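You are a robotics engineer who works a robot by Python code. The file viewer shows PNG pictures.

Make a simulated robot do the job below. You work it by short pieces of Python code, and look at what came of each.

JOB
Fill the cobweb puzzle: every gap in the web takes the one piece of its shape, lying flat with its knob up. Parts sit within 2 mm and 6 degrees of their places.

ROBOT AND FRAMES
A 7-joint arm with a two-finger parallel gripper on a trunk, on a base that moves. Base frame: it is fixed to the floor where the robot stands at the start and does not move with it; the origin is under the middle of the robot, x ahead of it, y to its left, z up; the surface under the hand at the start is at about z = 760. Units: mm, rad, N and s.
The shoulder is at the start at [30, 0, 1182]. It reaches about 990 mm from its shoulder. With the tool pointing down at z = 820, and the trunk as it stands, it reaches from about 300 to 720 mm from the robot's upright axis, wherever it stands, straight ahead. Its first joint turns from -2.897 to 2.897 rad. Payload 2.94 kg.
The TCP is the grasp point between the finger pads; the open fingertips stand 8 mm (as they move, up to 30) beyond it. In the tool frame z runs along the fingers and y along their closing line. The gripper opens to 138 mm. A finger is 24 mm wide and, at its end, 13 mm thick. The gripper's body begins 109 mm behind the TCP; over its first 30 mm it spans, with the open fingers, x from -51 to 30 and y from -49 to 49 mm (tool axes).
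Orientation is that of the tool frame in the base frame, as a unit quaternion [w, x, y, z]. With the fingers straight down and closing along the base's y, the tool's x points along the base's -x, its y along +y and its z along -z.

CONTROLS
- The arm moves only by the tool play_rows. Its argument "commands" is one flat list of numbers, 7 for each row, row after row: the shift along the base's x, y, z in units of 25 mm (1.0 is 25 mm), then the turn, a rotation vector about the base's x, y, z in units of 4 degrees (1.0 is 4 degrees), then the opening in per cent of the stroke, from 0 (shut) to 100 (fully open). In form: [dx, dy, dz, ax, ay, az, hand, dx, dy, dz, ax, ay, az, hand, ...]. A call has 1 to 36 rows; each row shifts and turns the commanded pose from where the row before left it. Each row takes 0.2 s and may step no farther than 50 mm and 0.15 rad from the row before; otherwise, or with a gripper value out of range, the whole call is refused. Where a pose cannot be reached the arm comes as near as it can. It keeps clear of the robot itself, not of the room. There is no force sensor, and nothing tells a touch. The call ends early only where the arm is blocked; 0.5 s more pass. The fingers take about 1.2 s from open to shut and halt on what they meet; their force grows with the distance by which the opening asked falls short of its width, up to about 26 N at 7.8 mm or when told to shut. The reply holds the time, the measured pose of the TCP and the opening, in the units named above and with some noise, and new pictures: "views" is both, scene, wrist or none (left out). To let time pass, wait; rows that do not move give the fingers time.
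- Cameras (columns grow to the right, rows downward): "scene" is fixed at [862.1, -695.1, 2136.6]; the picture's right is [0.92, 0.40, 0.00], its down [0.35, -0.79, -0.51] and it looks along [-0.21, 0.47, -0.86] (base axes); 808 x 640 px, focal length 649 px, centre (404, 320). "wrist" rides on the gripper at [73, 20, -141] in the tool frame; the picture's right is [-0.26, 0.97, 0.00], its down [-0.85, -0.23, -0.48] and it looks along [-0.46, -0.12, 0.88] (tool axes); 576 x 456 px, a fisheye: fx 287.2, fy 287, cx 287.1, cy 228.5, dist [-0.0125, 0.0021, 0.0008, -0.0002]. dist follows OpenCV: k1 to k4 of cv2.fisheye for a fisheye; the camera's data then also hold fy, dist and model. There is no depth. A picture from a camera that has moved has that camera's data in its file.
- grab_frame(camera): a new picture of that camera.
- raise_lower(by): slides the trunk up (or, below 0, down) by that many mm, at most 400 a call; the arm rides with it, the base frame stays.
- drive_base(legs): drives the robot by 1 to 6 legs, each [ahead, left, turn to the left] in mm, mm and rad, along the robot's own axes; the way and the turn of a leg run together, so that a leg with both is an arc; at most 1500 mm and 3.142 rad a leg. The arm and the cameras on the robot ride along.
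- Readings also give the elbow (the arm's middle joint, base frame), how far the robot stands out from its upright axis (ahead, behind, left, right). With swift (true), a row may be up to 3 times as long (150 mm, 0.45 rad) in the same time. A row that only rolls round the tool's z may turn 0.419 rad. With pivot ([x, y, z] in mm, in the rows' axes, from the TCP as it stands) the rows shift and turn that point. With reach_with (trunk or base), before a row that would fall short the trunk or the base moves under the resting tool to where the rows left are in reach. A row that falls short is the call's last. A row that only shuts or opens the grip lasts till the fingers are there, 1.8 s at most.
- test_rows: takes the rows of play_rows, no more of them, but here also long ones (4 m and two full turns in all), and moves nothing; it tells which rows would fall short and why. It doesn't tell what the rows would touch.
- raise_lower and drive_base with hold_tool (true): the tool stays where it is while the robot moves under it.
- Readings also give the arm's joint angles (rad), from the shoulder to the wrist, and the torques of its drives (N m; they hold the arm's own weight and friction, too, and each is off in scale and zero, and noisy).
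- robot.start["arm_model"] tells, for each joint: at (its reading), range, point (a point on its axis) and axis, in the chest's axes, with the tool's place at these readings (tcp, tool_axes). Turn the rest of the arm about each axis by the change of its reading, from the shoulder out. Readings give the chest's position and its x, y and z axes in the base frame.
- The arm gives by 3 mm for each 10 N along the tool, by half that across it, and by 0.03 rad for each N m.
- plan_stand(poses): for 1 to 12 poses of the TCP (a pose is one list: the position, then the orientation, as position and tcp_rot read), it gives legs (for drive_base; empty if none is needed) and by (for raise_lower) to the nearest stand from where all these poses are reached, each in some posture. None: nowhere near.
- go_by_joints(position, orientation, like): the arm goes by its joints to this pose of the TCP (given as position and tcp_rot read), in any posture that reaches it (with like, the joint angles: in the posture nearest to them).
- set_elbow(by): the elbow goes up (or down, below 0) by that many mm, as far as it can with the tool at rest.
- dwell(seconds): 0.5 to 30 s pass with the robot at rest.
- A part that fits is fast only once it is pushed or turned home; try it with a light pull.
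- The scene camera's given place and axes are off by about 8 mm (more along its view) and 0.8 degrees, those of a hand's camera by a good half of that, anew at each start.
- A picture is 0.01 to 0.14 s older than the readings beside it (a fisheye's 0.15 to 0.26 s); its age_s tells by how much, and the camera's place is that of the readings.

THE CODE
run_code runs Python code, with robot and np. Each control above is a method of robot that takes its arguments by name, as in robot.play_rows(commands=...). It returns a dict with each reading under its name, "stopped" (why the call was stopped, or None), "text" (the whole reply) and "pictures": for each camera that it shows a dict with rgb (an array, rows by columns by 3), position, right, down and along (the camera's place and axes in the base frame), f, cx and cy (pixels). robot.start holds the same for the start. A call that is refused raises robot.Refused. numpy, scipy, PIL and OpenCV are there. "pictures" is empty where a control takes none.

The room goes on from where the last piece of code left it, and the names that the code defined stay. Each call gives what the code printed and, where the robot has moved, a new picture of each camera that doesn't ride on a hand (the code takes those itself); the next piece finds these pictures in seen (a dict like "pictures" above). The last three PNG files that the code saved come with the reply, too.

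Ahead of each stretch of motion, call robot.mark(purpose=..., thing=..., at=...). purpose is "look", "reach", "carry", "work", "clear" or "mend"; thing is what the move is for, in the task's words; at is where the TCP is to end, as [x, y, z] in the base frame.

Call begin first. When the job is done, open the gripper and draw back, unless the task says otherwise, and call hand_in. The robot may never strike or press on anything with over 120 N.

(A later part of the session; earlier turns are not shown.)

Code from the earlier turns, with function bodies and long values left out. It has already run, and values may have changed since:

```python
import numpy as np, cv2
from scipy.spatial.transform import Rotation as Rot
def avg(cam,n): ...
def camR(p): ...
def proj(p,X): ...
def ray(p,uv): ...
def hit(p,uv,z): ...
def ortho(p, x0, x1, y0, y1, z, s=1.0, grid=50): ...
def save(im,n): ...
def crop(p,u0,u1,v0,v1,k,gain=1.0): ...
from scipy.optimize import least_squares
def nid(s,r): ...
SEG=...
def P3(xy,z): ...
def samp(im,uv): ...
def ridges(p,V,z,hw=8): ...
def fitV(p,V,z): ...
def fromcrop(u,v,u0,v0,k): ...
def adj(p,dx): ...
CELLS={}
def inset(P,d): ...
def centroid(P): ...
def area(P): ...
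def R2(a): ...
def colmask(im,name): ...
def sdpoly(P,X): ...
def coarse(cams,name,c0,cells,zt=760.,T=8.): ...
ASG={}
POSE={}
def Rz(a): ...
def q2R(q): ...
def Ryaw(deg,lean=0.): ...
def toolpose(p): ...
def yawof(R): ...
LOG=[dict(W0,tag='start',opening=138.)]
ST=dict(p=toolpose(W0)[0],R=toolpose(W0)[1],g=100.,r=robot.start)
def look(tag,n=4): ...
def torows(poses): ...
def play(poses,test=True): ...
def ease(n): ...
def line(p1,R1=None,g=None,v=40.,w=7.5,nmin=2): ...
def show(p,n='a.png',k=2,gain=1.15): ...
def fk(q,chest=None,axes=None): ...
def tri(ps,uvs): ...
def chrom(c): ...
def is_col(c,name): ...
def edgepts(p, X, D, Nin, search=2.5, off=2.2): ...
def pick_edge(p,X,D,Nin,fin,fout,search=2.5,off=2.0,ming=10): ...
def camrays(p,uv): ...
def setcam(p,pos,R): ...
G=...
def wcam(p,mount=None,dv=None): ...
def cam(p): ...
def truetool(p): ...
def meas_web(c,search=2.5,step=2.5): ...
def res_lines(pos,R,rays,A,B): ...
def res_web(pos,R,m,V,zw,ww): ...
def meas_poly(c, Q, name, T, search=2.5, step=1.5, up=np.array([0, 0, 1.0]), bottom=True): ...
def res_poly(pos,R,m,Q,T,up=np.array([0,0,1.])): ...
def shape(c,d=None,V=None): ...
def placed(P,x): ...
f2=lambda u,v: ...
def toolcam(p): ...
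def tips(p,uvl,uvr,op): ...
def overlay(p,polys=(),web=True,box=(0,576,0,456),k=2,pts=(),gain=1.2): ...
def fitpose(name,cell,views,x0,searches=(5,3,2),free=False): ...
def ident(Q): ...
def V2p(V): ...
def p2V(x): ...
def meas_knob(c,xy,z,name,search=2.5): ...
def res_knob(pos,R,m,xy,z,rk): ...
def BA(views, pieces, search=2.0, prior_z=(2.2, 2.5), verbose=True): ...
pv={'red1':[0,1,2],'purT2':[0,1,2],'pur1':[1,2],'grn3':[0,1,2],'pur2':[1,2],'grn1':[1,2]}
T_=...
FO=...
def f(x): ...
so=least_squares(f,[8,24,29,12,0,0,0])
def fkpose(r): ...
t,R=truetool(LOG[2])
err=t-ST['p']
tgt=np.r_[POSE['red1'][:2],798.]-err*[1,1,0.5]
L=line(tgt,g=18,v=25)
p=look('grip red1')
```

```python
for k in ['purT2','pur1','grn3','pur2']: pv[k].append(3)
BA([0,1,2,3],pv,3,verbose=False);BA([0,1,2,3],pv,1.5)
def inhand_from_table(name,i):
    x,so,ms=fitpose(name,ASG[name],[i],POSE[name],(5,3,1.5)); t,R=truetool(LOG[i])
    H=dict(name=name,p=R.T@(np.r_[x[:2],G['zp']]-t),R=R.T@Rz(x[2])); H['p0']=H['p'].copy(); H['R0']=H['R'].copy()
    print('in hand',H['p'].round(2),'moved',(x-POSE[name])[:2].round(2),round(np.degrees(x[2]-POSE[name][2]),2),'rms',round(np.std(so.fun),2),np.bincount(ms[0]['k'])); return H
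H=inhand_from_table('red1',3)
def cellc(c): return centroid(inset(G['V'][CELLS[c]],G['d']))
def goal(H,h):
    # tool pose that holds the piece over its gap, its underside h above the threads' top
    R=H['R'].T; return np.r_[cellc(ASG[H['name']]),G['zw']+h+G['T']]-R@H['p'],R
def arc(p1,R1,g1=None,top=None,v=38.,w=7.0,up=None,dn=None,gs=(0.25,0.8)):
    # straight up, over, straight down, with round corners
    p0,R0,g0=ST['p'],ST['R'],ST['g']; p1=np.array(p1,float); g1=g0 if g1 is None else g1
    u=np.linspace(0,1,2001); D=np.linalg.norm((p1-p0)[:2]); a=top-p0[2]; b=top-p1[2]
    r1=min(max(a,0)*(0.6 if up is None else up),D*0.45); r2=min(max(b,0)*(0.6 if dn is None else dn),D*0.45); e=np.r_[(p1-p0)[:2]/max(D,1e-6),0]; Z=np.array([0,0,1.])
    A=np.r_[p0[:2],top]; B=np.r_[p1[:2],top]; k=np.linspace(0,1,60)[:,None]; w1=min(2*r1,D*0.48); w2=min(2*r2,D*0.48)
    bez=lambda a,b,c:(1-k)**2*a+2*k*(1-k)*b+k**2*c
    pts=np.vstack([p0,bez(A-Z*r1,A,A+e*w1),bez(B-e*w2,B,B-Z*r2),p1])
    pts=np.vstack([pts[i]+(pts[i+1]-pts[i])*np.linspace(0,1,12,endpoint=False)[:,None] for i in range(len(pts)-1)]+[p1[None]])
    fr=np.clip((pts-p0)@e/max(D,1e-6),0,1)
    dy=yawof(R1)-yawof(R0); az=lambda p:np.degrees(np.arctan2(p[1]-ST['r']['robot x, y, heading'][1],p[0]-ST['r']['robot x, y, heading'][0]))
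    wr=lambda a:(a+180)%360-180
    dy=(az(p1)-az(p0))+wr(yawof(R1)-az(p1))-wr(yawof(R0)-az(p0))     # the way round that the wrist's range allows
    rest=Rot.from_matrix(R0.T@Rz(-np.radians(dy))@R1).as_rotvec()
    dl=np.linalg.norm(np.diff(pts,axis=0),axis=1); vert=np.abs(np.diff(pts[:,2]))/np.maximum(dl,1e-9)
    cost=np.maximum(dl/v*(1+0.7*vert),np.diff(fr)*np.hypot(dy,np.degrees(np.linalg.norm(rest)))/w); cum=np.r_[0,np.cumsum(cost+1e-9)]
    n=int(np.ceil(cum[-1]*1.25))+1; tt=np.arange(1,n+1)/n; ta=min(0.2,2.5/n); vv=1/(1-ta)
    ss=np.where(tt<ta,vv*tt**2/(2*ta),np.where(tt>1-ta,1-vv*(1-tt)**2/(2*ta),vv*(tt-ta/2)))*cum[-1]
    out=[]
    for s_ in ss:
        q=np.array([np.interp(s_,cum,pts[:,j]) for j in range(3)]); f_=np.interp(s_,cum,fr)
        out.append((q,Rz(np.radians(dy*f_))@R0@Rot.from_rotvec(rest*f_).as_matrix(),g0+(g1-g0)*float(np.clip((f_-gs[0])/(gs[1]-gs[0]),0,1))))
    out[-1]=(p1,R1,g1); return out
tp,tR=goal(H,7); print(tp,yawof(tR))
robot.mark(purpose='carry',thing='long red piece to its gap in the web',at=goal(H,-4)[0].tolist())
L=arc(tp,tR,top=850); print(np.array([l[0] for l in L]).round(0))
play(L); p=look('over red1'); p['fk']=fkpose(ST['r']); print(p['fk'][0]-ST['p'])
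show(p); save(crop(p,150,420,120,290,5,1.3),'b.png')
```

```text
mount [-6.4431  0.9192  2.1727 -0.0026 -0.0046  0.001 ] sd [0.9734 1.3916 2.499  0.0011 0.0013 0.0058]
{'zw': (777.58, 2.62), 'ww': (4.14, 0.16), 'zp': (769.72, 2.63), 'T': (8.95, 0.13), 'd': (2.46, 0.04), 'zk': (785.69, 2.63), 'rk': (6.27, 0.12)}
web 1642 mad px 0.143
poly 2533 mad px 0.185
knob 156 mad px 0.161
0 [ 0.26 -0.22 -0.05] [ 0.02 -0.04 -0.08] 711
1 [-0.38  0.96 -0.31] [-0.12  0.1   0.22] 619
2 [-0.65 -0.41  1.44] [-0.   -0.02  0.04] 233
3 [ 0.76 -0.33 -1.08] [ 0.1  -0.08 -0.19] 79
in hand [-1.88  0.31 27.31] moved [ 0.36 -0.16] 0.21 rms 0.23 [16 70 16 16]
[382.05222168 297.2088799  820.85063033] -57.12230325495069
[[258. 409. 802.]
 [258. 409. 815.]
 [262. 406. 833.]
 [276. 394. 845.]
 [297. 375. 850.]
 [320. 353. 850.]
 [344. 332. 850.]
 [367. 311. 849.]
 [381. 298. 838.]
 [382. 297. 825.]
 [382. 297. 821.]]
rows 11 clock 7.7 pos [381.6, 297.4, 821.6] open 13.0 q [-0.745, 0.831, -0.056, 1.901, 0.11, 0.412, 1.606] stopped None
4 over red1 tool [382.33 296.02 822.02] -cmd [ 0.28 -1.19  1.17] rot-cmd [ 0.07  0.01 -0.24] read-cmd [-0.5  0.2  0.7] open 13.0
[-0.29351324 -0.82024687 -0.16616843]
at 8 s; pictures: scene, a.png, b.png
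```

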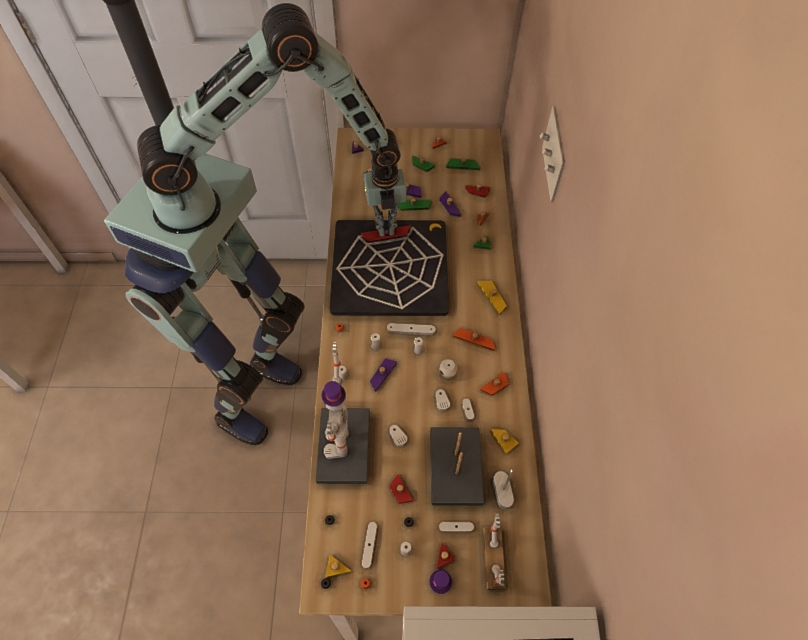

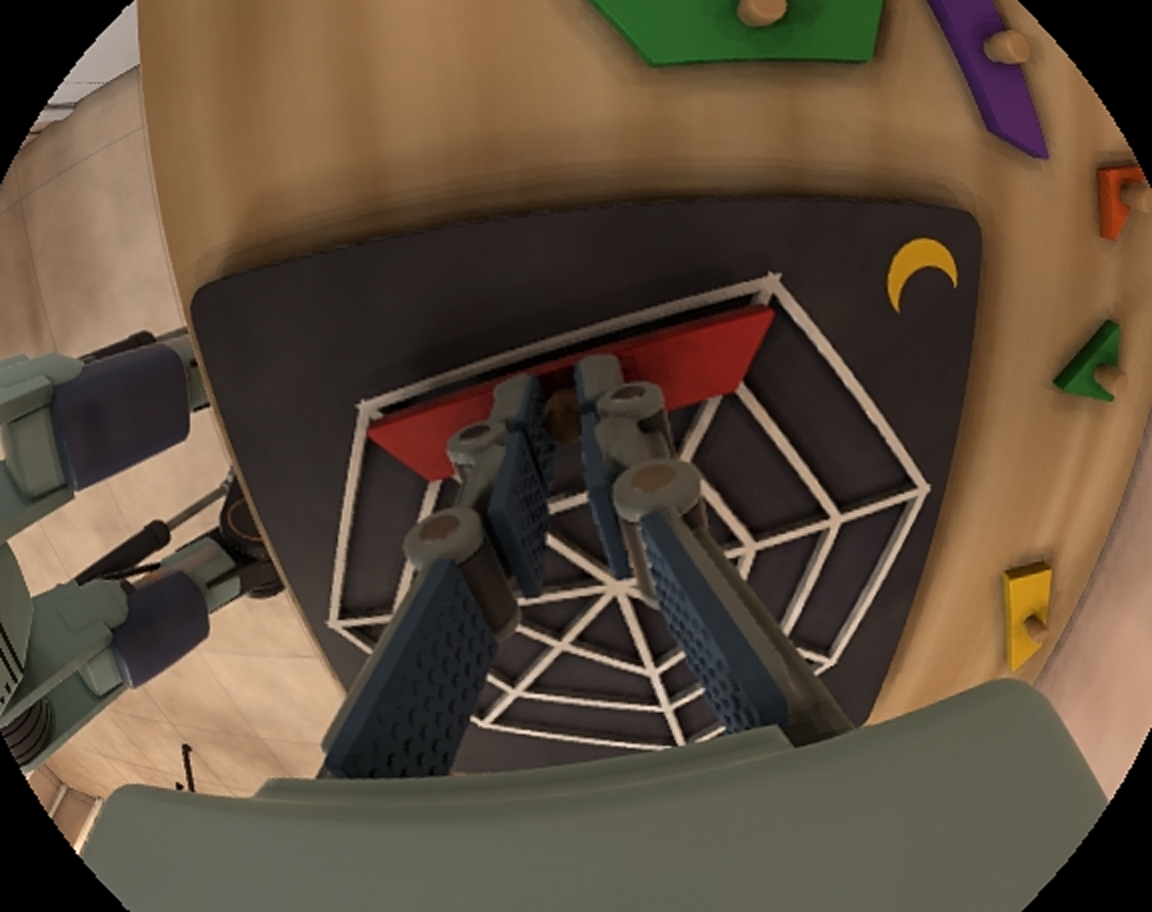

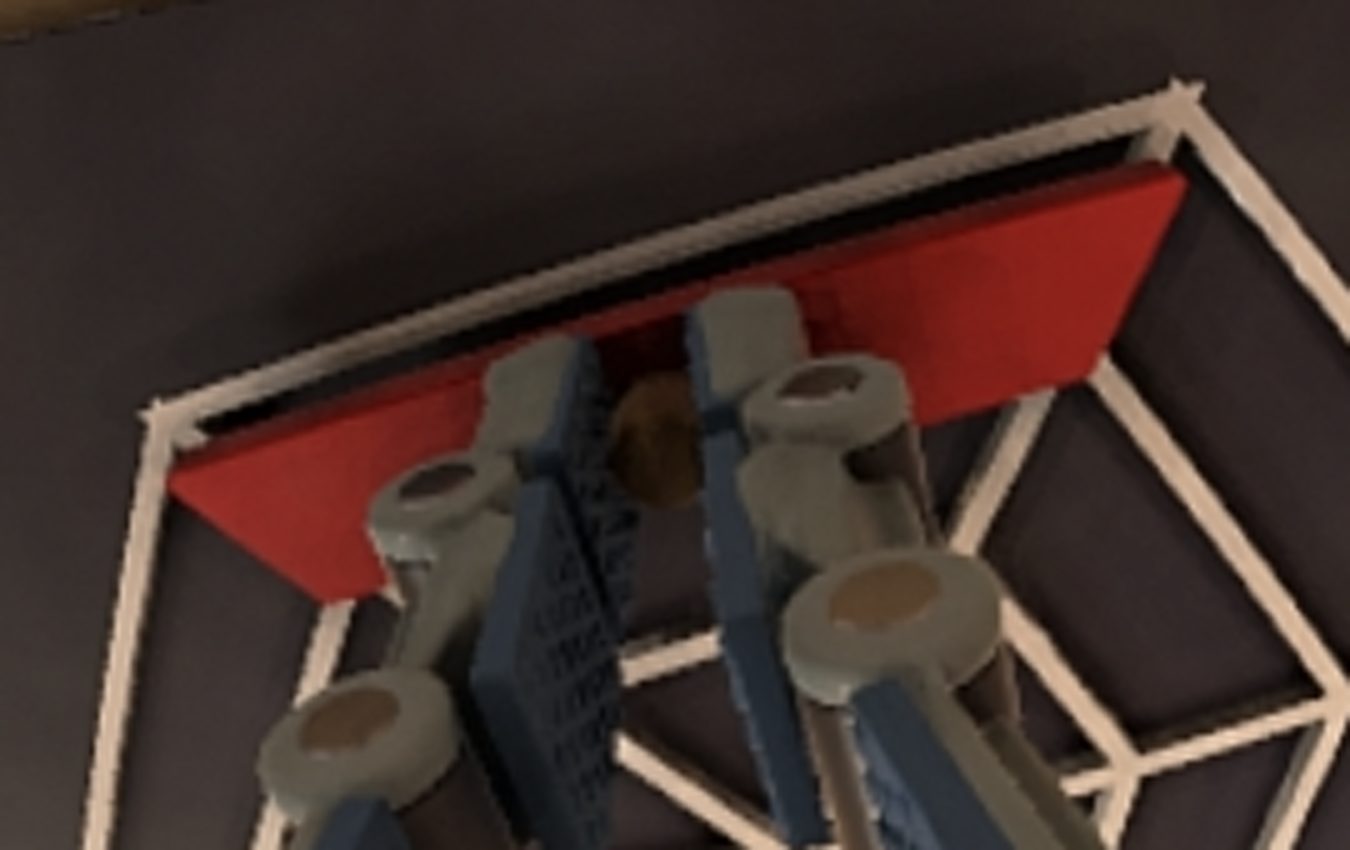

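```python
ST['r']=robot.dwell(seconds=0.5)
p=look('over red1 b'); p['fk']=fkpose(ST['r']); print(p['fk'][0]-ST['p'])
def is_col(c,name):
    c=np.asarray(c,float)+3; r,g,b=c[...,0],c[...,1],c[...,2]; k=name[:2]
    if k=='pu': return (b>1.45*g)&(r>1.2*g)
    if k=='gr': return (g>1.5*r)&(g>1.5*b)
    if k=='re': return (r>2.9*g)&(g<1.6*b)
    if k=='or': return (r>1.9*g)&(g>1.7*b)
    if k=='ye': return (g>2.7*b)&(r<1.75*g)
    if k=='th': return (r>112)&(b>0.68*r)&(r>1.1*b)&(r>1.08*g)
    if k=='bo': return (r<85)&(b<1.12*r)&(g<1.0*r)&(b>0.6*r)
    if k=='wo': return (r>1.15*g)&(g>1.2*b)&(r<1.65*g)&(g<2.1*b)
def locate(i,pieces=(),searches=(4,2.5,1.5),placedp=(),sig=(1.5,1.5,1.5,0.003,0.003,0.003)):
    # the camera's pose in view i from the web, the lying pieces and the readings
    p=LOG[i]; dv=p.get('dv',np.zeros(6)).copy()
    for sr in searches:
        p['dv']=dv; c=cam(p); mw=meas_web(c,sr,1.5); Qs={k:P3(placed(shape(ASG[k]),POSE[k]),G['zp']) for k in pieces}; mp={k:meas_poly(c,Qs[k],k,G['T'],sr) for k in pieces}
        for it in range(3):
            def F(d):
                C=wcam(p,None,d); return np.concatenate([res_web(*C,mw,G['V'],G['zw'],G['ww'])/0.6]+[res_poly(*C,mp[k],Qs[k],G['T'])/0.6 for k in pieces]+[d/np.array(sig)])
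            f0=F(dv); A=np.stack([(F(dv+np.eye(6)[a]*1e-5)-f0)/1e-5 for a in range(6)],1); w=1/(1+(f0/0.8)**2); w[-6:]=1
            dv=dv-np.linalg.solve(A.T@(A*w[:,None]),A.T@(w*f0))
    p['dv']=dv; p['mw']=mw; t,R=truetool(p)
    print('view',i,'web pts',len(mw['k']),'mad',round(1.48*0.6*np.median(np.abs(f0[:-6])),2) if len(f0)>6 else None,'dv',dv[:3].round(2),np.degrees(dv[3:]).round(2),'true-cmd',(t-p['cmd'][0]).round(2),np.degrees(Rot.from_matrix(R@p['cmd'][1].T).as_rotvec()).round(2))
def heldQ(H,t,R,d=None):
    return t+(H['p']+P3(shape(ASG[H['name']],d),0.)@H['R'].T)@R.T
def fithand(H,i,sig=(3,3,0.4,0.006,0.006,0.1),searches=(4,2.5,1.5)):
    p=LOG[i]; c=cam(p); t,R=truetool(p); x=np.zeros(6); name=H['name']
    mk=lambda x:dict(H,p=H['p0']+H['R0']@x[:3],R=H['R0']@Rot.from_rotvec(x[3:]).as_matrix())
    x=np.r_[H['R0'].T@(H['p']-H['p0']),Rot.from_matrix(H['R0'].T@H['R']).as_rotvec()]
    for sr in searches:
        m=meas_poly(c,heldQ(mk(x),t,R),name,G['T'],sr,1.0,bottom=False)
        for it in range(3):
            F=lambda x:np.r_[res_poly(c['position'],camR(c),m,heldQ(mk(x),t,R),G['T'])/0.6,x/np.array(sig)]
            f0=F(x); A=np.stack([(F(x+np.eye(6)[a]*1e-5)-f0)/1e-5 for a in range(6)],1); w=1/(1+(f0/0.8)**2); w[-6:]=1
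            x=x-np.linalg.solve(A.T@(A*w[:,None]),A.T@(w*f0))
    H.update(mk(x)); H['m']=m
    print('hand: shift',x[:3].round(2),'turn',np.degrees(x[3:]).round(2),'mad',round(1.48*0.6*np.median(np.abs(f0[:-6])),2),np.bincount(m['k']))
def offset(H,i):
    t,R=truetool(LOG[i]); Rp=R@H['R']; c=t+R@H['p']-Rp[:,2]*G['T']; e=c-np.r_[cellc(ASG[H['name']]),G['zw']]; rv=np.degrees(Rot.from_matrix(Rp).as_rotvec())
    P=shape(ASG[H['name']]); Q=heldQ(H,t,R)-Rp[:,2]*G['T']; worst=-sdpoly(P+cellc(ASG[H['name']]),Q[:,:2]).min()
    print('underside off gap',e.round(2),'turn',rv.round(2),'worst edge',round(worst,2)); return e,rv,worst
locate(4); locate(5)
for k in ['grn3','pur2']: pv[k]+=[5]
BA([0,1,2,3,5],pv,2.5,verbose=False);BA([0,1,2,3,5],pv,1.5)
H=inhand_from_table('red1',3); fithand(H,5); offset(H,5)
save(overlay(LOG[5],[heldQ(H,*truetool(LOG[5]))],box=(150,480,120,390),k=4,pts=[H['m']['uv'],meas_web(cam(LOG[5]),1.5)['uv']]),'a.png')
```

```text
5 over red1 b tool [382.02 295.96 822.29] -cmd [-0.03 -1.25  1.44] rot-cmd [ 0.09  0.02 -0.24] read-cmd [-0.8  0.2  0.9] open 13.0
[-0.26193766 -0.77588545  0.54956409]
view 4 web pts 677 mad 0.14 dv [0.24 0.01 0.11] [ 0.04 -0.06 -0.  ] true-cmd [ 0.52 -1.18  1.28] [ 0.11 -0.05 -0.25]
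view 5 web pts 670 mad 0.15 dv [ 0.79  0.58 -1.88] [ 0.09 -0.15 -0.02] true-cmd [ 0.75 -0.66 -0.44] [ 0.18 -0.13 -0.26]
mount [-6.8349  1.6746  2.2168 -0.0031 -0.0042  0.0058] sd [0.8515 0.9449 2.4985 0.0009 0.001  0.0031]
{'zw': (778.59, 2.56), 'ww': (4.17, 0.09), 'zp': (771.05, 2.56), 'T': (8.88, 0.12), 'd': (2.48, 0.03), 'zk': (786.84, 2.57), 'rk': (6.27, 0.11)}
web 2069 mad px 0.14
poly 2712 mad px 0.177
knob 160 mad px 0.147
0 [ 0.27 -0.19 -0.04] [ 0.02 -0.03 -0.07] 721
1 [-0.45  0.9  -0.11] [-0.15  0.11  0.24] 620
2 [-0.64 -0.54  1.86] [-0.02 -0.01  0.05] 238
3 [ 0.78 -0.44 -0.52] [ 0.09 -0.08 -0.19] 82
5 [ 0.04  0.26 -1.2 ] [ 0.05 -0.03 -0.04] 408
in hand [-1.76  0.94 26.54] moved [ 0.4  -0.05] 0.17 rms 0.22 [16 72 16 16]
hand: shift [ 0.08 -0.11 -0.03] turn [ 0.04  0.1  -0.17] mad 0.2 [ 5 89  4 14]
underside off gap [ 0.94 -0.51  7.06] turn [ 0.2   0.09 -0.45] worst edge 1.38
at 8 s; pictures: scene, a.png
```

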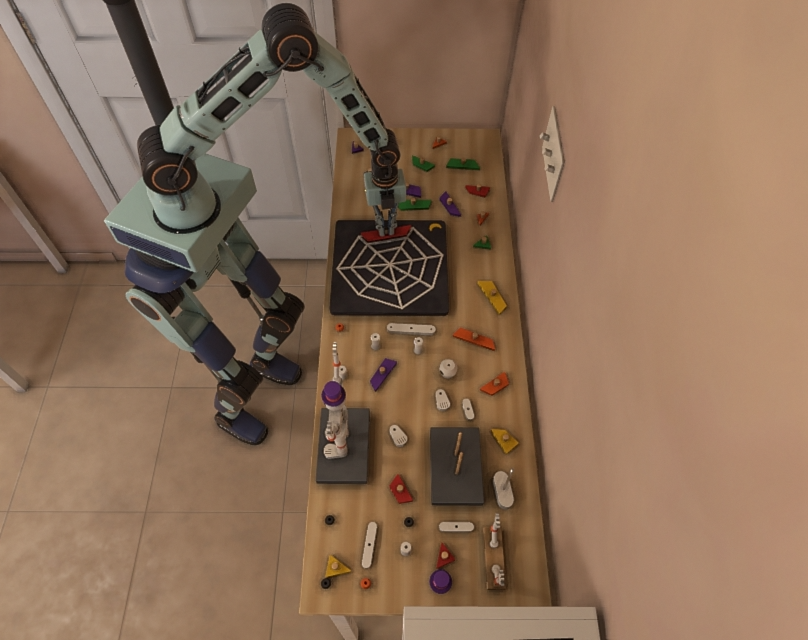

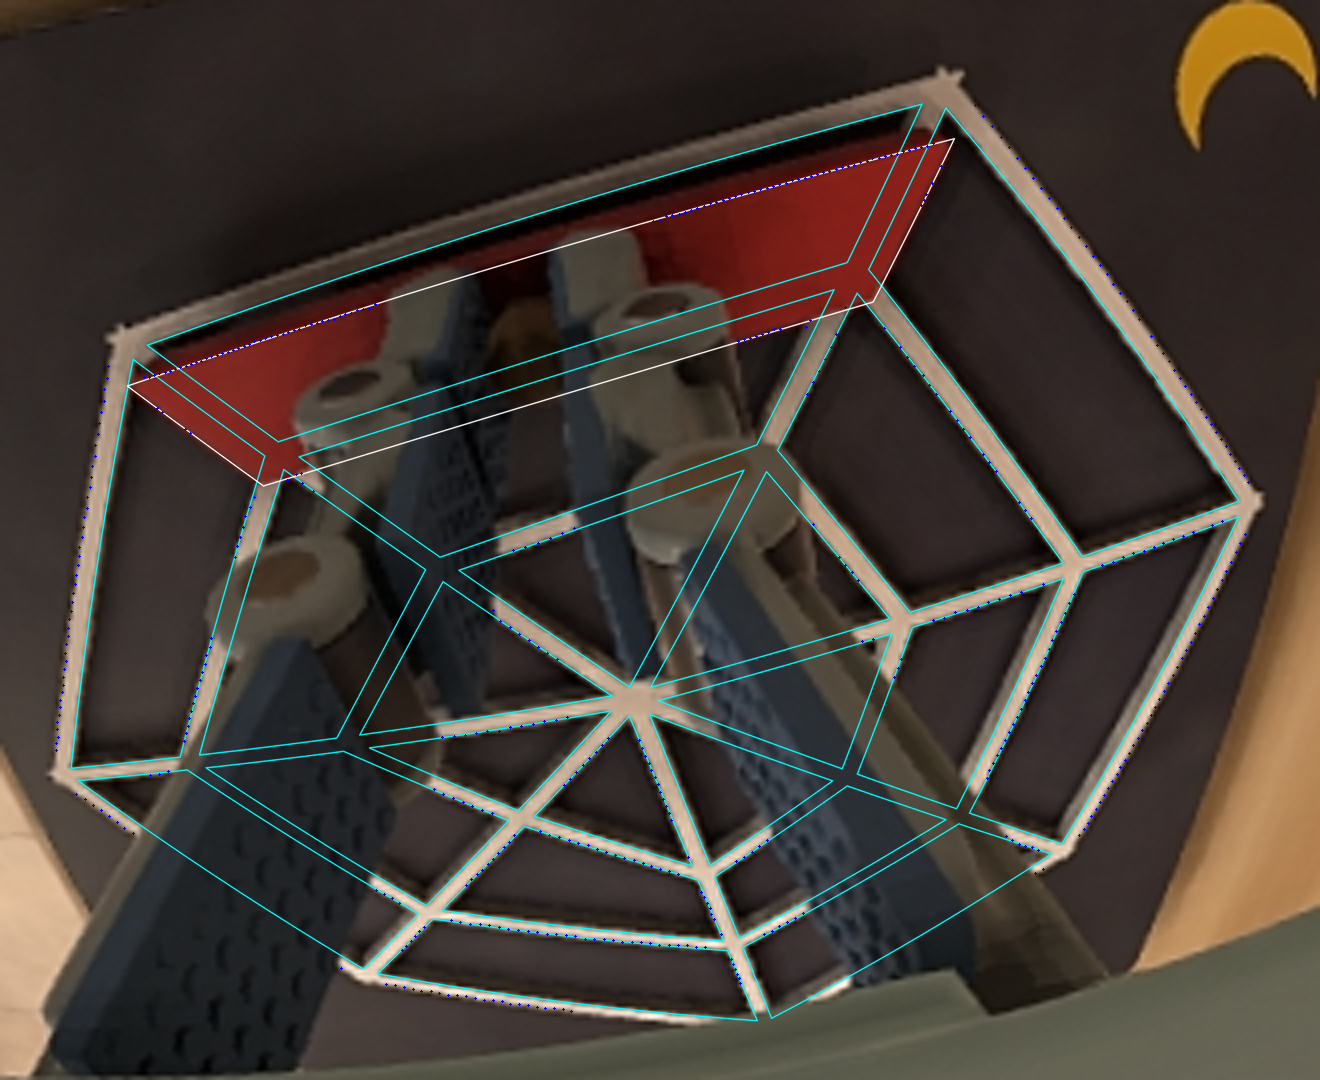

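```python
FM=np.zeros((456,576),np.uint8)
for poly in [[(390,290),(470,265),(500,380),(500,560),(490,720),(440,740),(440,790),(380,860),(290,1080),(30,1080),(50,990),(200,640),(200,600),(280,530),(310,460),(290,420),(320,380),(380,360)],[(550,235),(635,228),(645,285),(720,290),(740,430),(800,470),(820,580),(1110,970),(900,1000),(740,790),(620,660),(560,420)]]:
    cv2.fillPoly(FM,[np.round(np.array(poly)/4+[150,120]).astype(np.int32)],1)
FM=cv2.dilate(FM,np.ones((5,5),np.uint8))
def free_of_fingers(c,uv):
    if c.get('opening',99)>15: return np.ones(len(uv),bool)
    u=np.round(uv).astype(int); return FM[np.clip(u[:,1],0,455),np.clip(u[:,0],0,575)]==0
def meas_web(c,search=2.5,step=2.5):
    V=G['V']; K=[];S=[];X=[];D=[];N=[]
    for k,(a,b) in enumerate(SEG):
        d=V[b]-V[a]; L=np.linalg.norm(d); d=d/L; n=np.array([-d[1],d[0]])
        for t in np.arange(12 if a==0 else 6,L-6,step):
            x=V[a]+d*t; v=(x-c['position'][:2])/(c['position'][2]-G['zw'])
            for sg in (-1,1):
                if sg*(v@n)>-0.03: K.append(k);S.append(sg);X.append([*(x+sg*n*G['ww']/2),G['zw']]);D.append([*d,0]);N.append([*(-sg*n),0])
    K,S,X,D,N=map(np.array,(K,S,X,D,N))
    fin=lambda c:(c[...,0]>80)&(c[...,2]>0.64*c[...,0])&(c[...,0]>1.1*c[...,2])&(c[...,0]>1.08*c[...,1])
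    uv,ok=pick_edge(c,X,D,N,fin,lambda c,ci:is_col(c,'bo')&(c.sum(-1)<0.5*ci.sum(-1)),search,1.5,25); ok&=free_of_fingers(c,uv)
    return dict(k=K[ok],s=S[ok],uv=uv[ok],ray=camrays(c,uv[ok]))
def meas_poly(c,Q,name,T,search=2.5,step=1.5,up=np.array([0,0,1.]),bottom=True):
    K=[];Lv=[];X=[];D=[];N=[];Ty=[]
    for i in range(len(Q)):
        A,B=Q[i],Q[(i+1)%len(Q)]; L=np.linalg.norm(B-A); d=(B-A)/L; n=np.cross(up,d)
        ts=np.arange(3.5,L-3,step); x=A+ts[:,None]*d
        u=proj(c,x); t=proj(c,x+d*0.5)-u; t/=np.linalg.norm(t,axis=1)[:,None]; ni=np.stack([-t[:,1],t[:,0]],1); ni*=np.sign(((proj(c,x+n*0.5)-u)*ni).sum(1))[:,None]
        w=-((proj(c,x-up*T)-u)*ni).sum(1)
        for j in range(len(ts)):
            if w[j]<0.4: opts=[(0,0)]
            elif w[j]>2.6: opts=[(0,1)]+([(1,0)] if bottom else [])
            else: opts=[(0,2)]
            for lv,ty in opts: K.append(i);Lv.append(lv);Ty.append(ty);X.append(x[j]-up*T*lv);D.append(d);N.append(n)
    K,Lv,Ty,X,D,N=map(np.array,(K,Lv,Ty,X,D,N)); uv=np.zeros((len(K),2)); ok=np.zeros(len(K),bool); fi=lambda c:is_col(c,name)
    if c.get('opening',99)<15: bg=lambda c,ci:(~is_col(c,name))|(c.sum(-1)<0.4*ci.sum(-1))
    else: bg=lambda c,ci:((~is_col(c,name))&(is_col(c,'wo')|is_col(c,'bo')|is_col(c,'th')))|(c.sum(-1)<0.35*ci.sum(-1))
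    m=Ty==0; uv[m],ok[m]=pick_edge(c,X[m],D[m],N[m],fi,bg,search,1.8,10)
    m=Ty==1; uv[m],ok[m]=pick_edge(c,X[m],D[m],N[m],fi,lambda c,ci:is_col(c,name)&(c.sum(-1)<0.9*ci.sum(-1)),search,1.3,5)
    m=Ty==2; uv[m],ok[m]=pick_edge(c,X[m],D[m],N[m],fi,lambda c,ci:c.max(-1)>0,search,1.5,10)
    wt=np.where(Ty==2,0.3,np.where(Lv==1,0.6,1.0)); ok&=free_of_fingers(c,uv)
    return dict(k=K[ok],lv=np.where(Ty==2,0.3,Lv)[ok],w=wt[ok],uv=uv[ok],ray=camrays(c,uv[ok]))
BA([0,1,2,3,5],pv,1.5)
H=inhand_from_table('red1',3); fithand(H,5); offset(H,5)
def corrected(H,i,h,gain=1.0):
    t,R=truetool(LOG[i]); gp,gR=goal(H,h); cp,cR=LOG[i]['cmd']
    rv=Rot.from_matrix(gR@R.T).as_rotvec(); d=gp-t; d[:2]*=gain
    return cp+d,Rot.from_rotvec(rv).as_matrix()@cR
def hold(L,n=1): return L+[L[-1]]*n
def lookf(tag,n=4):
    p=look(tag,n); p['fk']=fkpose(ST['r']); p['fkq']=ST['r']['joint torques']; return len(LOG)-1
tp,tR=corrected(H,5,1.8)
play(hold(line(tp,tR),2)); i=lookf('low red1'); locate(i); fithand(H,i); offset(H,i); print(LOG[i]['fk'][0]-ST['p'])
save(overlay(LOG[i],[heldQ(H,*truetool(LOG[i]))],box=(150,420,120,290),k=5,pts=[H['m']['uv'],LOG[i]['mw']['uv']]),'a.png')
```

```text
mount [-6.9386  1.7492  2.2115 -0.0028 -0.004   0.0059] sd [0.8545 0.9483 2.4984 0.001  0.001  0.0031]
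{'zw': (778.53, 2.56), 'ww': (4.17, 0.1), 'zp': (771.01, 2.56), 'T': (8.88, 0.12), 'd': (2.5, 0.03), 'zk': (786.82, 2.57), 'rk': (6.26, 0.11)}
web 2014 mad px 0.142
poly 2754 mad px 0.177
knob 158 mad px 0.147
0 [ 0.27 -0.19 -0.04] [ 0.02 -0.04 -0.06] 716
1 [-0.45  0.91 -0.11] [-0.15  0.11  0.23] 623
2 [-0.64 -0.54  1.84] [-0.02 -0.02  0.05] 235
3 [ 0.77 -0.43 -0.51] [ 0.09 -0.08 -0.2 ] 78
5 [ 0.05  0.25 -1.18] [ 0.05 -0.02 -0.04] 362
in hand [-1.86  0.96 26.6 ] moved [ 0.41 -0.06] 0.18 rms 0.23 [16 74 16 15]
hand: shift [ 0.09 -0.06 -0.03] turn [ 0.06  0.19 -0.19] mad 0.19 [23 89  4 22]
underside off gap [ 0.96 -0.49  7.07] turn [ 0.21  0.19 -0.45] worst edge 1.41
rows 4 clock 9.0 pos [380.4, 297.6, 815.7] open 13.0 q [-0.759, 0.845, -0.063, 1.897, 0.106, 0.403, 1.611] stopped None
6 low red1 tool [378.96 296.9  815.38] -cmd [-2.   -0.92 -0.19] rot-cmd [-0.18  0.02 -0.16] read-cmd [-0.6 -0.2  0.1] open 13.0
view 6 web pts 590 mad 0.13 dv [ 1.46 -0.19 -0.65] [ 0.04 -0.08 -0.02] true-cmd [-0.53 -1.1  -0.84] [-0.14 -0.06 -0.18]
hand: shift [-0.14 -0.15  0.03] turn [ 0.02 -0.03 -0.15] mad 0.17 [23 89  3 19]
underside off gap [-0.71 -0.38  0.77] turn [-0.33 -0.29  0.14] worst edge 0.74
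[-0.47795601 -0.49251389 -0.44791782]
at 9 s; pictures: scene, a.png
```

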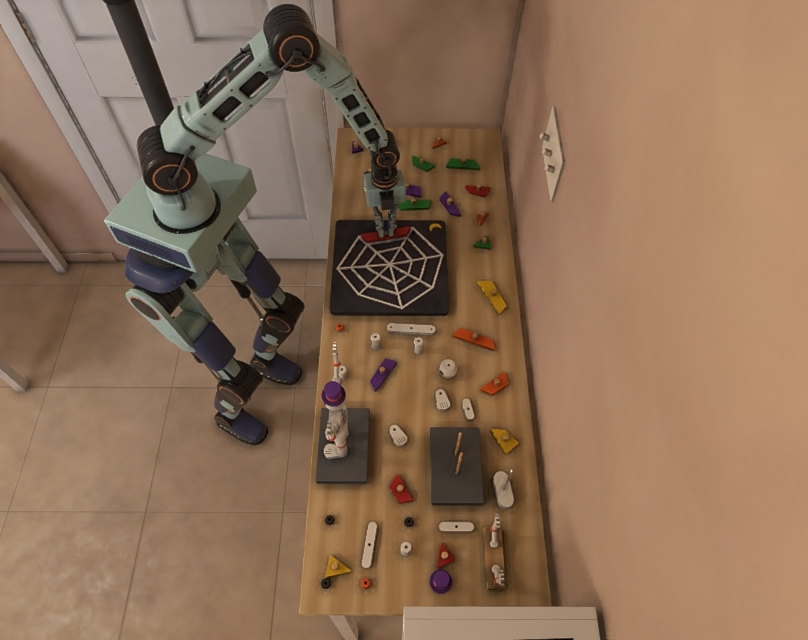

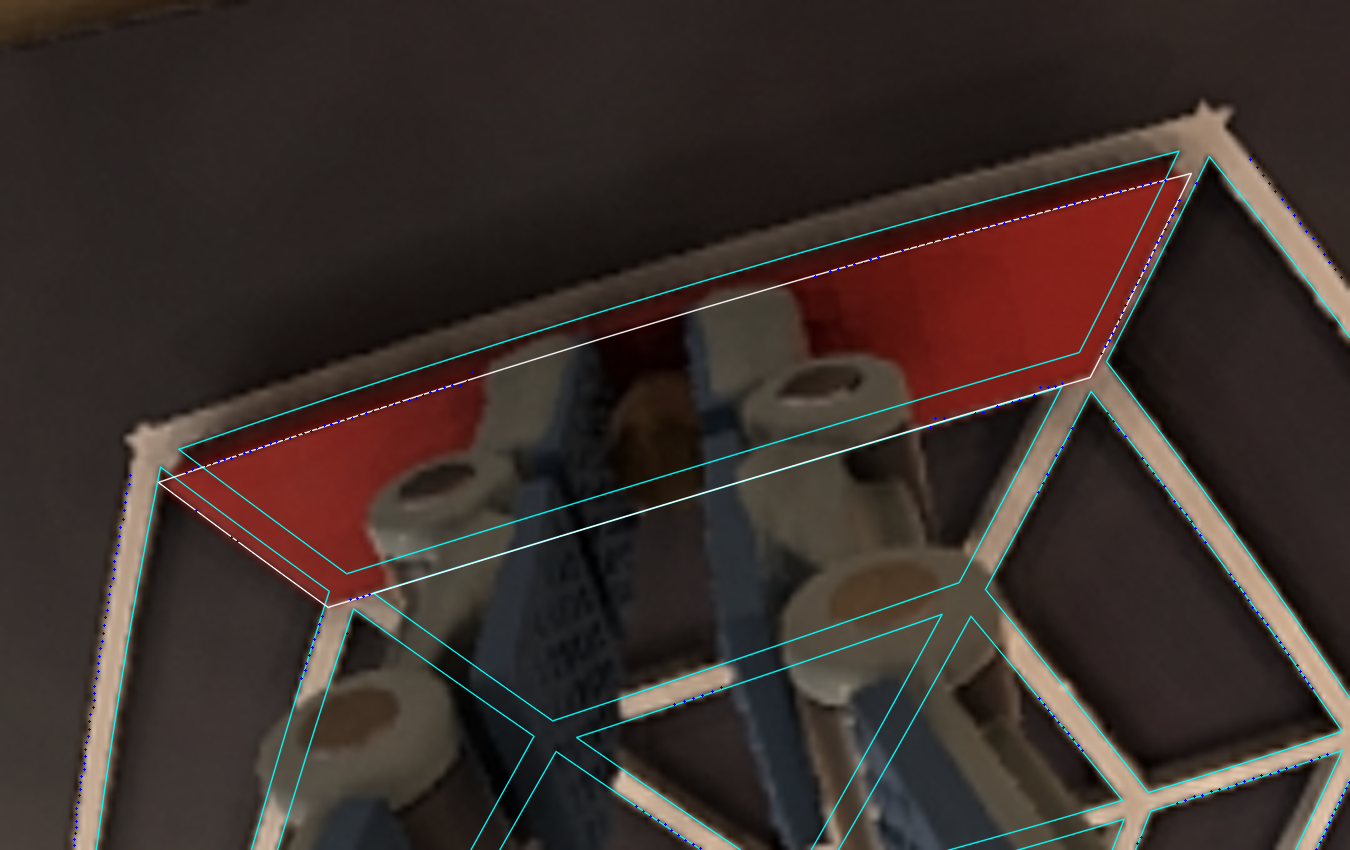

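```python
for vi in (5,6):
    c=cam(LOG[vi]); g=LOG[vi]['rgb'].mean(2)
    for a,b in [(nid(5,3),nid(6,3)),(nid(5,2),nid(6,2)),(nid(4,2),nid(3,2)),(nid(6,2),nid(6,3))]:
        A,B=G['V'][a],G['V'][b]; d=(B-A)/np.linalg.norm(B-A); n=np.array([-d[1],d[0]]); n*=np.sign(n@(c['position'][:2]-A))
        xs=A+(B-A)*np.linspace(0.55,0.85,20)[:,None]+n*2.0; hs=np.arange(2,-9,-0.5)
        print([int(samp(g,proj(c,P3(xs,G['zw']+h))).mean()) for h in hs])
print(hs)
```

```text
[156, 154, 149, 139, 124, 107, 94, 86, 84, 84, 85, 85, 81, 73, 62, 48, 36, 28, 25, 25, 27, 29]
[153, 150, 144, 134, 120, 105, 93, 85, 81, 80, 80, 79, 75, 68, 58, 46, 35, 27, 23, 23, 25, 28]
[158, 167, 161, 143, 118, 89, 61, 42, 33, 31, 32, 32, 31, 30, 28, 27, 26, 27, 29, 31, 33, 36]
[145, 144, 137, 122, 99, 71, 48, 33, 25, 23, 23, 23, 22, 21, 19, 17, 16, 16, 16, 17, 19, 21]
[156, 154, 148, 137, 121, 104, 92, 85, 84, 84, 85, 84, 81, 73, 59, 44, 32, 26, 24, 25, 28, 30]
[153, 151, 147, 138, 126, 111, 97, 88, 84, 83, 83, 82, 79, 71, 60, 48, 37, 29, 24, 24, 27, 31]
[161, 171, 168, 149, 119, 88, 63, 44, 34, 31, 31, 31, 30, 29, 28, 27, 28, 29, 30, 32, 34, 36]
[147, 145, 138, 124, 100, 72, 48, 32, 26, 24, 24, 24, 23, 21, 19, 17, 16, 16, 16, 18, 20, 21]
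[ 2.   1.5  1.   0.5  0.  -0.5 -1.  -1.5 -2.  -2.5 -3.  -3.5 -4.  -4.5 -5.  -5.5 -6.  -6.5 -7.  -7.5 -8.  -8.5]
at 9 s; pictures: none, as the robot has not moved
```

```python
G['wh']=5.
e,rv,_=offset(H,6); p0=ST['p']; R1=Rz(-np.radians(rv[2]))@ST['R']; a=p0-np.r_[e[:2],0]
play([(a,R1,0.),(a-[0,0,1.2],R1,0.),(a-[0,0,3.2],R1,0.),(a-[0,0,e[2]+4.3],R1,0.),(a-[0,0,e[2]+4.3],R1,0.)])
i=lookf('seat red1'); locate(i); fithand(H,i); offset(H,i); print(LOG[i]['fk'][0]-ST['p'],LOG[i]['fkq'],LOG[i-1]['fkq'])
save(overlay(LOG[i],[heldQ(H,*truetool(LOG[i]))],box=(150,420,120,290),k=5,pts=[H['m']['uv'],LOG[i]['mw']['uv']]),'a.png')
```

```text
underside off gap [-0.71 -0.38  0.77] turn [-0.33 -0.29  0.14] worst edge 0.74
rows 5 clock 10.1 pos [381.7, 297.8, 812.0] open 13.0 q [-0.756, 0.857, -0.061, 1.887, 0.106, 0.403, 1.607] stopped None
7 seat red1 tool [381.37 298.52 810.28] -cmd [-0.3   0.33 -0.22] rot-cmd [-0.14  0.14  0.07] read-cmd [ 0.  -0.4  1.5] open 13.0
view 7 web pts 584 mad 0.12 dv [ 0.28 -1.38  2.15] [ 0.01 -0.22 -0.15] true-cmd [-0.01 -1.05  1.93] [-0.13 -0.08 -0.08]
hand: shift [-0.08 -0.08 -0.09] turn [ 0.12  0.28 -0.2 ] mad 0.21 [20 88  4 21]
underside off gap [ 0.55  0.14 -1.66] turn [-0.22  0.01  0.06] worst edge 0.52
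[-0.08062116 -0.28843346  0.84661644] [0.32, -14.11, -0.68, -6.17, 0.09, -0.53, 0.01] [0.18, -14.3, -0.29, -4.7, 0.13, -0.02, -0.06]
at 10 s; pictures: scene, a.png
```

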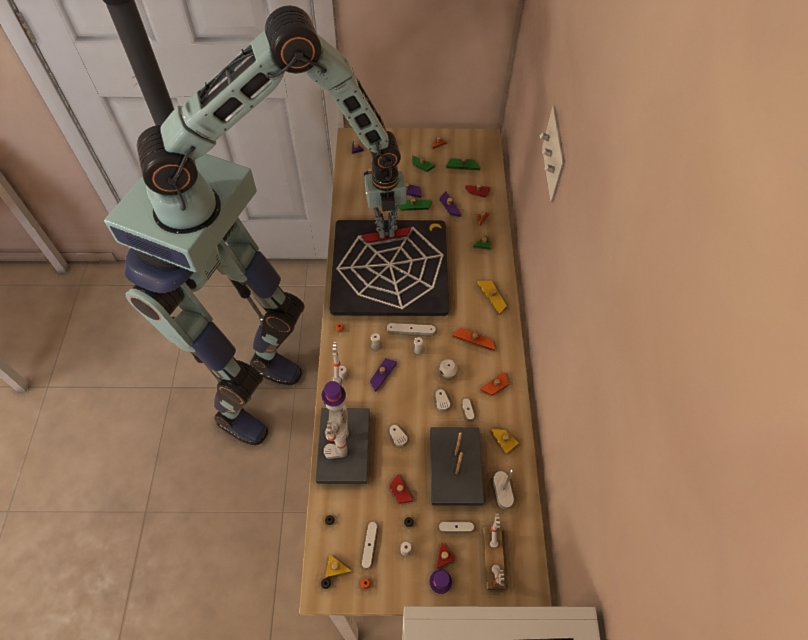

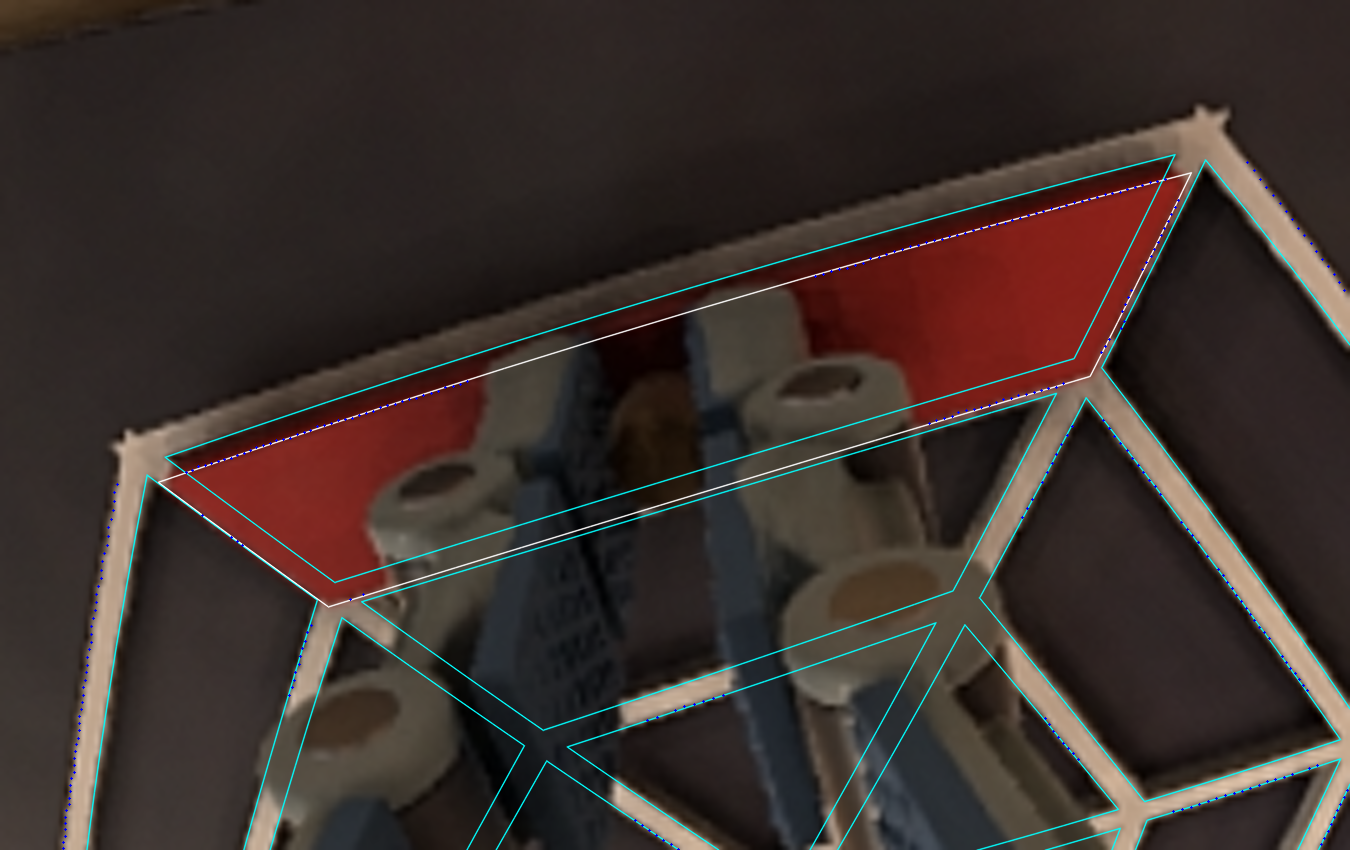

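```python
so=least_squares(lambda x:np.r_[np.concatenate([(proj(toolcam(LOG[0]),np.array([sx*x[3]+x[5],sy*(LOG[v]['opening']+x[4])/2+x[6],x[v]]))-uv)/0.4 for v,sy,sx,uv in FO]),x[5:7]/3],[8,24,29,12,0,0,0]); print(so.x.round(2))
def clearance(c,yaw,others,op=19.5):
    R=Ryaw(yaw)[:2,:2]; m=99
    for o in others:
        if o==c: continue
        d=np.abs(R.T@(cellc(o)-cellc(c))); m=min(m,np.hypot(max(d[0]-12,0),max(d[1]-op/2-13,0))-6.4)
    return m
for c in CELLS:
    ys=np.arange(-90,90,15); print(c,cellc(c).round(0),[round(clearance(c,y,CELLS)) for y in ys])
print(ys)
for k,vs in [('purT2',[2,3]),('pur1',[2,3]),('grn3',[2,3]),('pur2',[1,2,3]),('grn1',[1,2]),('grn2',[1]),('red2',[1]),('orT1',[0,1]),('purT1',[0]),('yel1',[0]),('orT2',[1,2,5]),('grnT',[1,2,5]),('yel2',[0,5])]:
    try:
        Q,so,ms=fitpose(k,ASG[k],vs,POSE[k],(6,4,3,2,1.5),True); I=ident(Q)
        print(k,ASG[k],np.linalg.norm(np.roll(Q,-1,0)-Q,axis=1).round(1),round(np.std(so.fun),2),[(c,round(float(e),1),round(np.degrees(x[2]))) for e,c,x in I[:3]],I[0][2].round(2),np.bincount(np.concatenate([m['k'] for m in ms])))
    except Exception as ex: print(k,ex)
for c in CELLS: P=shape(c); print(c,np.linalg.norm(np.roll(P,-1,0)-P,axis=1).round(1))
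```

```text
[ 3.95 25.15 26.43 11.93  1.03 -0.72  1.03]
(0, 0) [415. 242.] [3, 3, 1, 2, 7, 5, 1, 2, 4, 3, 1, 1]
(0, 1) [398. 270.] [7, 10, 12, 11, 8, 3, -2, 0, 1, 0, -2, 3]
(0, 2) [383. 296.] [7, 10, 12, 11, 8, 3, -2, 0, 1, 0, -2, 3]
(1, 0) [395. 211.] [4, 5, 3, 6, 3, -1, -6, -5, -4, -5, -5, 0]
(1, 1) [360. 209.] [3, 2, 0, 3, 9, 12, 14, 13, 10, 5, 1, 2]
(1, 2) [328. 208.] [3, 2, 0, 3, 9, 12, 14, 13, 10, 5, 1, 2]
(2, 0) [408. 189.] [1, -1, 2, 6, 3, -1, -6, -5, -4, -5, -5, 0]
(2, 1) [385. 160.] [9, 4, 3, 6, 5, 3, 4, 10, 14, 16, 16, 14]
(2, 2) [364. 133.] [9, 4, 3, 6, 5, 3, 4, 10, 14, 16, 16, 14]
(3, 0) [438. 183.] [-5, -3, -3, -5, -3, 2, 5, 5, 2, -1, 0, -2]
(3, 1) [442. 149.] [16, 15, 13, 8, 3, 3, 5, 5, 2, 4, 7, 12]
(3, 2) [451. 115.] [16, 17, 16, 13, 7, 4, 5, 7, 5, 4, 7, 12]
(4, 0) [462. 194.] [-5, -3, -3, -5, -3, 0, 0, -2, -1, 4, 3, -2]
(4, 1) [491. 176.] [3, 7, 12, 16, 17, 15, 11, 5, 3, 5, 6, 4]
(4, 2) [521. 155.] [4, 9, 14, 17, 17, 15, 11, 5, 4, 6, 6, 4]
(5, 0) [465. 222.] [6, 7, 5, -1, -2, 0, 0, -2, -1, 1, -1, 1]
(5, 1) [500. 231.] [6, 7, 5, 4, 8, 13, 16, 17, 16, 12, 7, 4]
(5, 2) [535. 240.] [6, 7, 6, 4, 8, 13, 17, 18, 16, 13, 7, 4]
(6, 0) [447. 247.] [3, 3, 1, 2, 7, 5, 0, -1, 1, 1, -1, 1]
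(6, 1) [465. 279.] [11, 6, 3, 5, 6, 4, 3, 7, 13, 16, 17, 15]
(6, 2) [484. 309.] [11, 6, 3, 5, 6, 4, 3, 7, 13, 16, 17, 15]
[-90 -75 -60 -45 -30 -15   0  15  30  45  60  75]
purT2 (3, 0) [35.8 40.4 51. ] 0.43 [((3, 0), 0.3, -13), ((2, 0), 2.3, -98), ((4, 0), 3.0, 169)] [242.99 493.18  -0.23] [40 46 51]
pur1 (4, 2) [39.  93.4 33.5 66.9] 0.22 [((4, 2), 0.2, -54), ((2, 2), 3.9, 38), ((5, 2), 4.7, -93)] [364.4  482.62  -0.94] [ 88 116  34  70]
grn3 (3, 2) [ 30.4 109.6  38.7  78.7] 0.14 [((3, 2), 0.4, -159), ((1, 2), 3.8, -61), ((5, 2), 4.1, 107)] [402.39 437.5   -2.77] [ 32 148  44  74]
pur2 (0, 1) [31.4 99.1 32.6 63.2] 0.2 [((0, 1), 0.1, -79), ((2, 2), 3.5, 169), ((4, 2), 4.8, 77)] [495.44 478.86  -1.38] [ 50 142 107 215]
grn1 (1, 1) [33.5 80.  33.4 51. ] 0.26 [((1, 1), 0.5, -91), ((6, 1), 1.9, 25), ((3, 1), 4.2, 172)] [366.03 593.5   -1.6 ] [ 36  54  50 118]
grn2 (5, 2) [ 35.5 101.6  47.1  70. ] 0.18 [((5, 2), 3.7, -76), ((4, 2), 5.7, -37), ((3, 2), 5.8, 18)] [474.53 641.61  -1.32] [38 62 21  5]
red2 (3, 1) [40.2 73.4 29.9 44.8] 0.13 [((3, 1), 1.3, -166), ((6, 1), 3.8, 47), ((1, 1), 4.2, -70)] [553.75 560.59  -2.9 ] [ 8 34 31 26]
orT1 (4, 0) [ 16.  126.  137.2] 0.27 [((0, 0), 40.5, 37), ((4, 0), 41.4, -47), ((6, 0), 42.5, -142)] [367.8  715.7    0.65] [14 18 70]
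purT1 (5, 0) [52.1 42.9 54.1] 0.09 [((6, 0), 1.2, -106), ((0, 0), 1.8, 71), ((5, 0), 2.6, -58)] [160.91 573.54  -1.85] [29 22 17]
yel1 (4, 1) [29.5 59.6 28.3 39.6] 0.21 [((4, 1), 1.9, -130), ((5, 1), 3.5, -170), ((2, 1), 5.9, -43)] [246.22 633.31  -2.27] [14 36 15 15]
orT2 (2, 0) [51.9 36.8 35.6] 0.2 [((2, 0), 0.2, -130), ((3, 0), 2.4, -45), ((1, 0), 4.8, 51)] [596.87 469.62  -2.27] [ 62  82 114]
grnT (1, 0) [51.2 44.5 53.3] 0.15 [((6, 0), 0.6, -22), ((0, 0), 2.1, 155), ((5, 0), 2.8, 26)] [630.94 385.97  -0.38] [ 73  43 180]
yel2 (6, 2) [ 37.6 111.1  29.9  83.1] 0.23 [((6, 2), 0.4, 166), ((1, 2), 3.5, 51), ((3, 2), 4.8, -47)] [709.58 235.97   2.9 ] [ 63 197  31  76]
(0, 0) [54.1 56.2 44.2]
(0, 1) [31.5 99.2 32.6 63.3]
(0, 2) [ 29.3 139.1  29.1 106.1]
(1, 0) [43.7 45.  53.9]
(1, 1) [33.  79.5 32.7 50.3]
(1, 2) [ 29.5 110.9  29.2  84.7]
(2, 0) [51.7 36.4 35.6]
(2, 1) [33.  66.2 38.5 41.5]
(2, 2) [29.4 92.8 30.5 70.5]
(3, 0) [36.2 41.  51.6]
(3, 1) [38.3 72.9 27.3 46.7]
(3, 2) [ 30.6 108.8  38.6  77.8]
(4, 0) [52.4 37.3 47.7]
(4, 1) [27.4 62.6 30.7 41.3]
(4, 2) [39.  93.7 33.7 66.6]
(5, 0) [47.7 38.3 49.3]
(5, 1) [30.9 68.  33.5 42.6]
(5, 2) [ 33.7 100.8  38.   72.3]
(6, 0) [50.2 44.9 53.9]
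(6, 1) [33.6 77.9 32.3 49.6]
(6, 2) [ 38.  112.   30.3  82.6]
at 10 s; pictures: none, as the robot has not moved
```

```python
ZH=29.5   # the piece's top in the tool frame
Y0=0.95
def vis_sigma(cell,psi):
    c=dict(toolcam(LOG[0]),opening=13); R=Ryaw(psi); P=shape(cell); J=[]
    for i in range(len(P)):
        A,B=P[i],P[(i+1)%len(P)]; L=np.linalg.norm(B-A); d=(B-A)/L; n=np.array([-d[1],d[0]])
        x=A+np.arange(3.5,L-3,1.)[:,None]*d; ok=free_of_fingers(c,proj(c,P3(x,0.)@R+[0,Y0,ZH]))
        for q in x[ok]: J.append([n[0],n[1],n@[-q[1],q[0]]])
    J=np.array(J).reshape(-1,3); y=np.r_[R[:2,1],0]; Hh=J.T@J/0.4**2+np.outer(y,y)/0.25**2+np.diag([1/0.7**2,1/0.7**2,1/0.03**2]); C=np.linalg.inv(Hh); w=0
    for q in P:
        A=np.array([[1,0,-q[1]],[0,1,q[0]]]); w=max(w,np.sqrt(np.linalg.eigvalsh(A@C@A.T).max()))
    return w,len(J)
ys=np.arange(-180,180,15); print('      ',' '.join('%4d'%y for y in ys))
for c in CELLS: print(c,' '.join('%4d'%(100*vis_sigma(c,y)[0]) for y in ys))
for k,vs in [('grnT',[1,2,5]),('orT2',[1,2,5]),('yel2',[0,5]),('red2',[1]),('yel1',[0]),('purT1',[0])]:
    Q,so,ms=fitpose(k,ASG[k],vs,POSE[k],(6,4,3,2,1.5),True); e,c,x=ident(Q)[0]; ASG[k]=c; POSE[k]=x
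print({k:(ASG[k],round(np.degrees(POSE[k][2]))) for k in POSE})
```

```text
-180 -165 -150 -135 -120 -105  -90  -75  -60  -45  -30  -15    0   15   30   45   60   75   90  105  120  135  150  165
(0, 0)   16   14   16   29   32   31   31   23   16   15   15   26   46   39   33   21   15   12   15   20   38   44   19   17
(0, 1)   20   16   12   23   26   18   14   12   10   10    9   10   10   17   20   22   10   13   18   16   13   10   11   15
(0, 2)   12   16   11   21   12   13   11    9    8    8    8    8    9   17   11   20   10   14   18   10    8    8    8   10
(1, 0)   41   36   30   21   15   14   18   26   48   46   23   19   16   18   26   30   34   37   36   19   14   17   20   40
(1, 1)   12   14   19   23   18   11   19   25   30   22   14   11   12   12   12   15   16   30   29   25   13   14   13   12
(1, 2)    9    8   11   14   20   11   10   23   13   17   11    8    8    8    9   10   16   12   27   25   11   15   13   10
(2, 0)   21   20   21   29   33   34   34   34   24   20   36   37   38   35   30   25   19   23   22   25   65   64   40   23
(2, 1)   17   12   18   21   22   16   12   13   15   16   27   29   28   25   15   13   13   13   13   13   23   30   27   23
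(2, 2)   10   15   20   13   11   10   11   15   18   12   17   29   29   12   15   11   10    9    9   10   13   15   29   22
(3, 0)   35   32   29   19   18   41   42   39   34   27   18   20   21   24   53   58   36   23   23   21   21   31   32   34
(3, 1)   31   30   25   14   12   12   12   15   21   24   20   14   12   21   27   22   21   12   13   13   13   15   18   32
(3, 2)   16   25   11   12   15   10    9    8    9   12   18   13    9   21   25   17   11    8    8    8    8    9   10   12
(4, 0)   20   25   46   52   21   19   22   20   25   32   32   33   33   29   27   17   16   46   48   42   32   22   19   17
(4, 1)   14   24   19   28   34   28   20   13   18   24   21   18   20   20   18   14   28   32   35   35   19   13   13   14
(4, 2)    9    9   10   20   29   24   12   12   12   12   11   10   11   13   17   10   16   26   26   14   13   10    9    9
(5, 0)   19   18   19   26   34   43   46   26   20   21   21   31   36   36   34   32   28   20   16   18   50   50   44   32
(5, 1)   12   12   13   16   20   19   34   31   27   14   14   16   15   19   23   20   21   15   13   24   30   33   33   12
(5, 2)    9    9    8    9   10   13   18   27   24   10   14   11   10   10    9   11   17   15    9   21   26   22   12    9
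(6, 0)   47   41   27   18   15   13   18   30   36   40   21   18   14   16   18   36   36   34   30   22   14   14   16   30
(6, 1)   30   22   16   11   11   11   11   14   16   34   31   27   15   13   14   13   13   15   17   21   19   11   22   26
(6, 2)   15   13   11    8    8    8    8    9   10   13   27   23   10   12   12   10    9    8    8   12   14   13    9   23
{'purT1': ((6, 0), -106), 'yel1': ((4, 1), -130), 'orT1': ((4, 0), 102), 'grn1': ((1, 1), -91), 'grn2': ((5, 2), -80), 'purT2': ((3, 0), -13), 'pur1': ((4, 2), -54), 'red1': ((0, 2), -1), 'grn3': ((3, 2), -159), 'pur2': ((0, 1), -79), 'red2': ((3, 1), -166), 'orT2': ((2, 0), -130), 'grnT': ((6, 0), -22), 'yel2': ((6, 2), 166), 'or1': ((1, 2), 95), 'pur3': ((2, 2), 111), 'or2': ((6, 1), 90), 'yel3': ((2, 1), -8), 'red3': ((5, 1), 43), 'redT': ((6, 0), 12), 'yelT': ((0, 0), -48)}
at 10 s; pictures: none, as the robot has not moved
```

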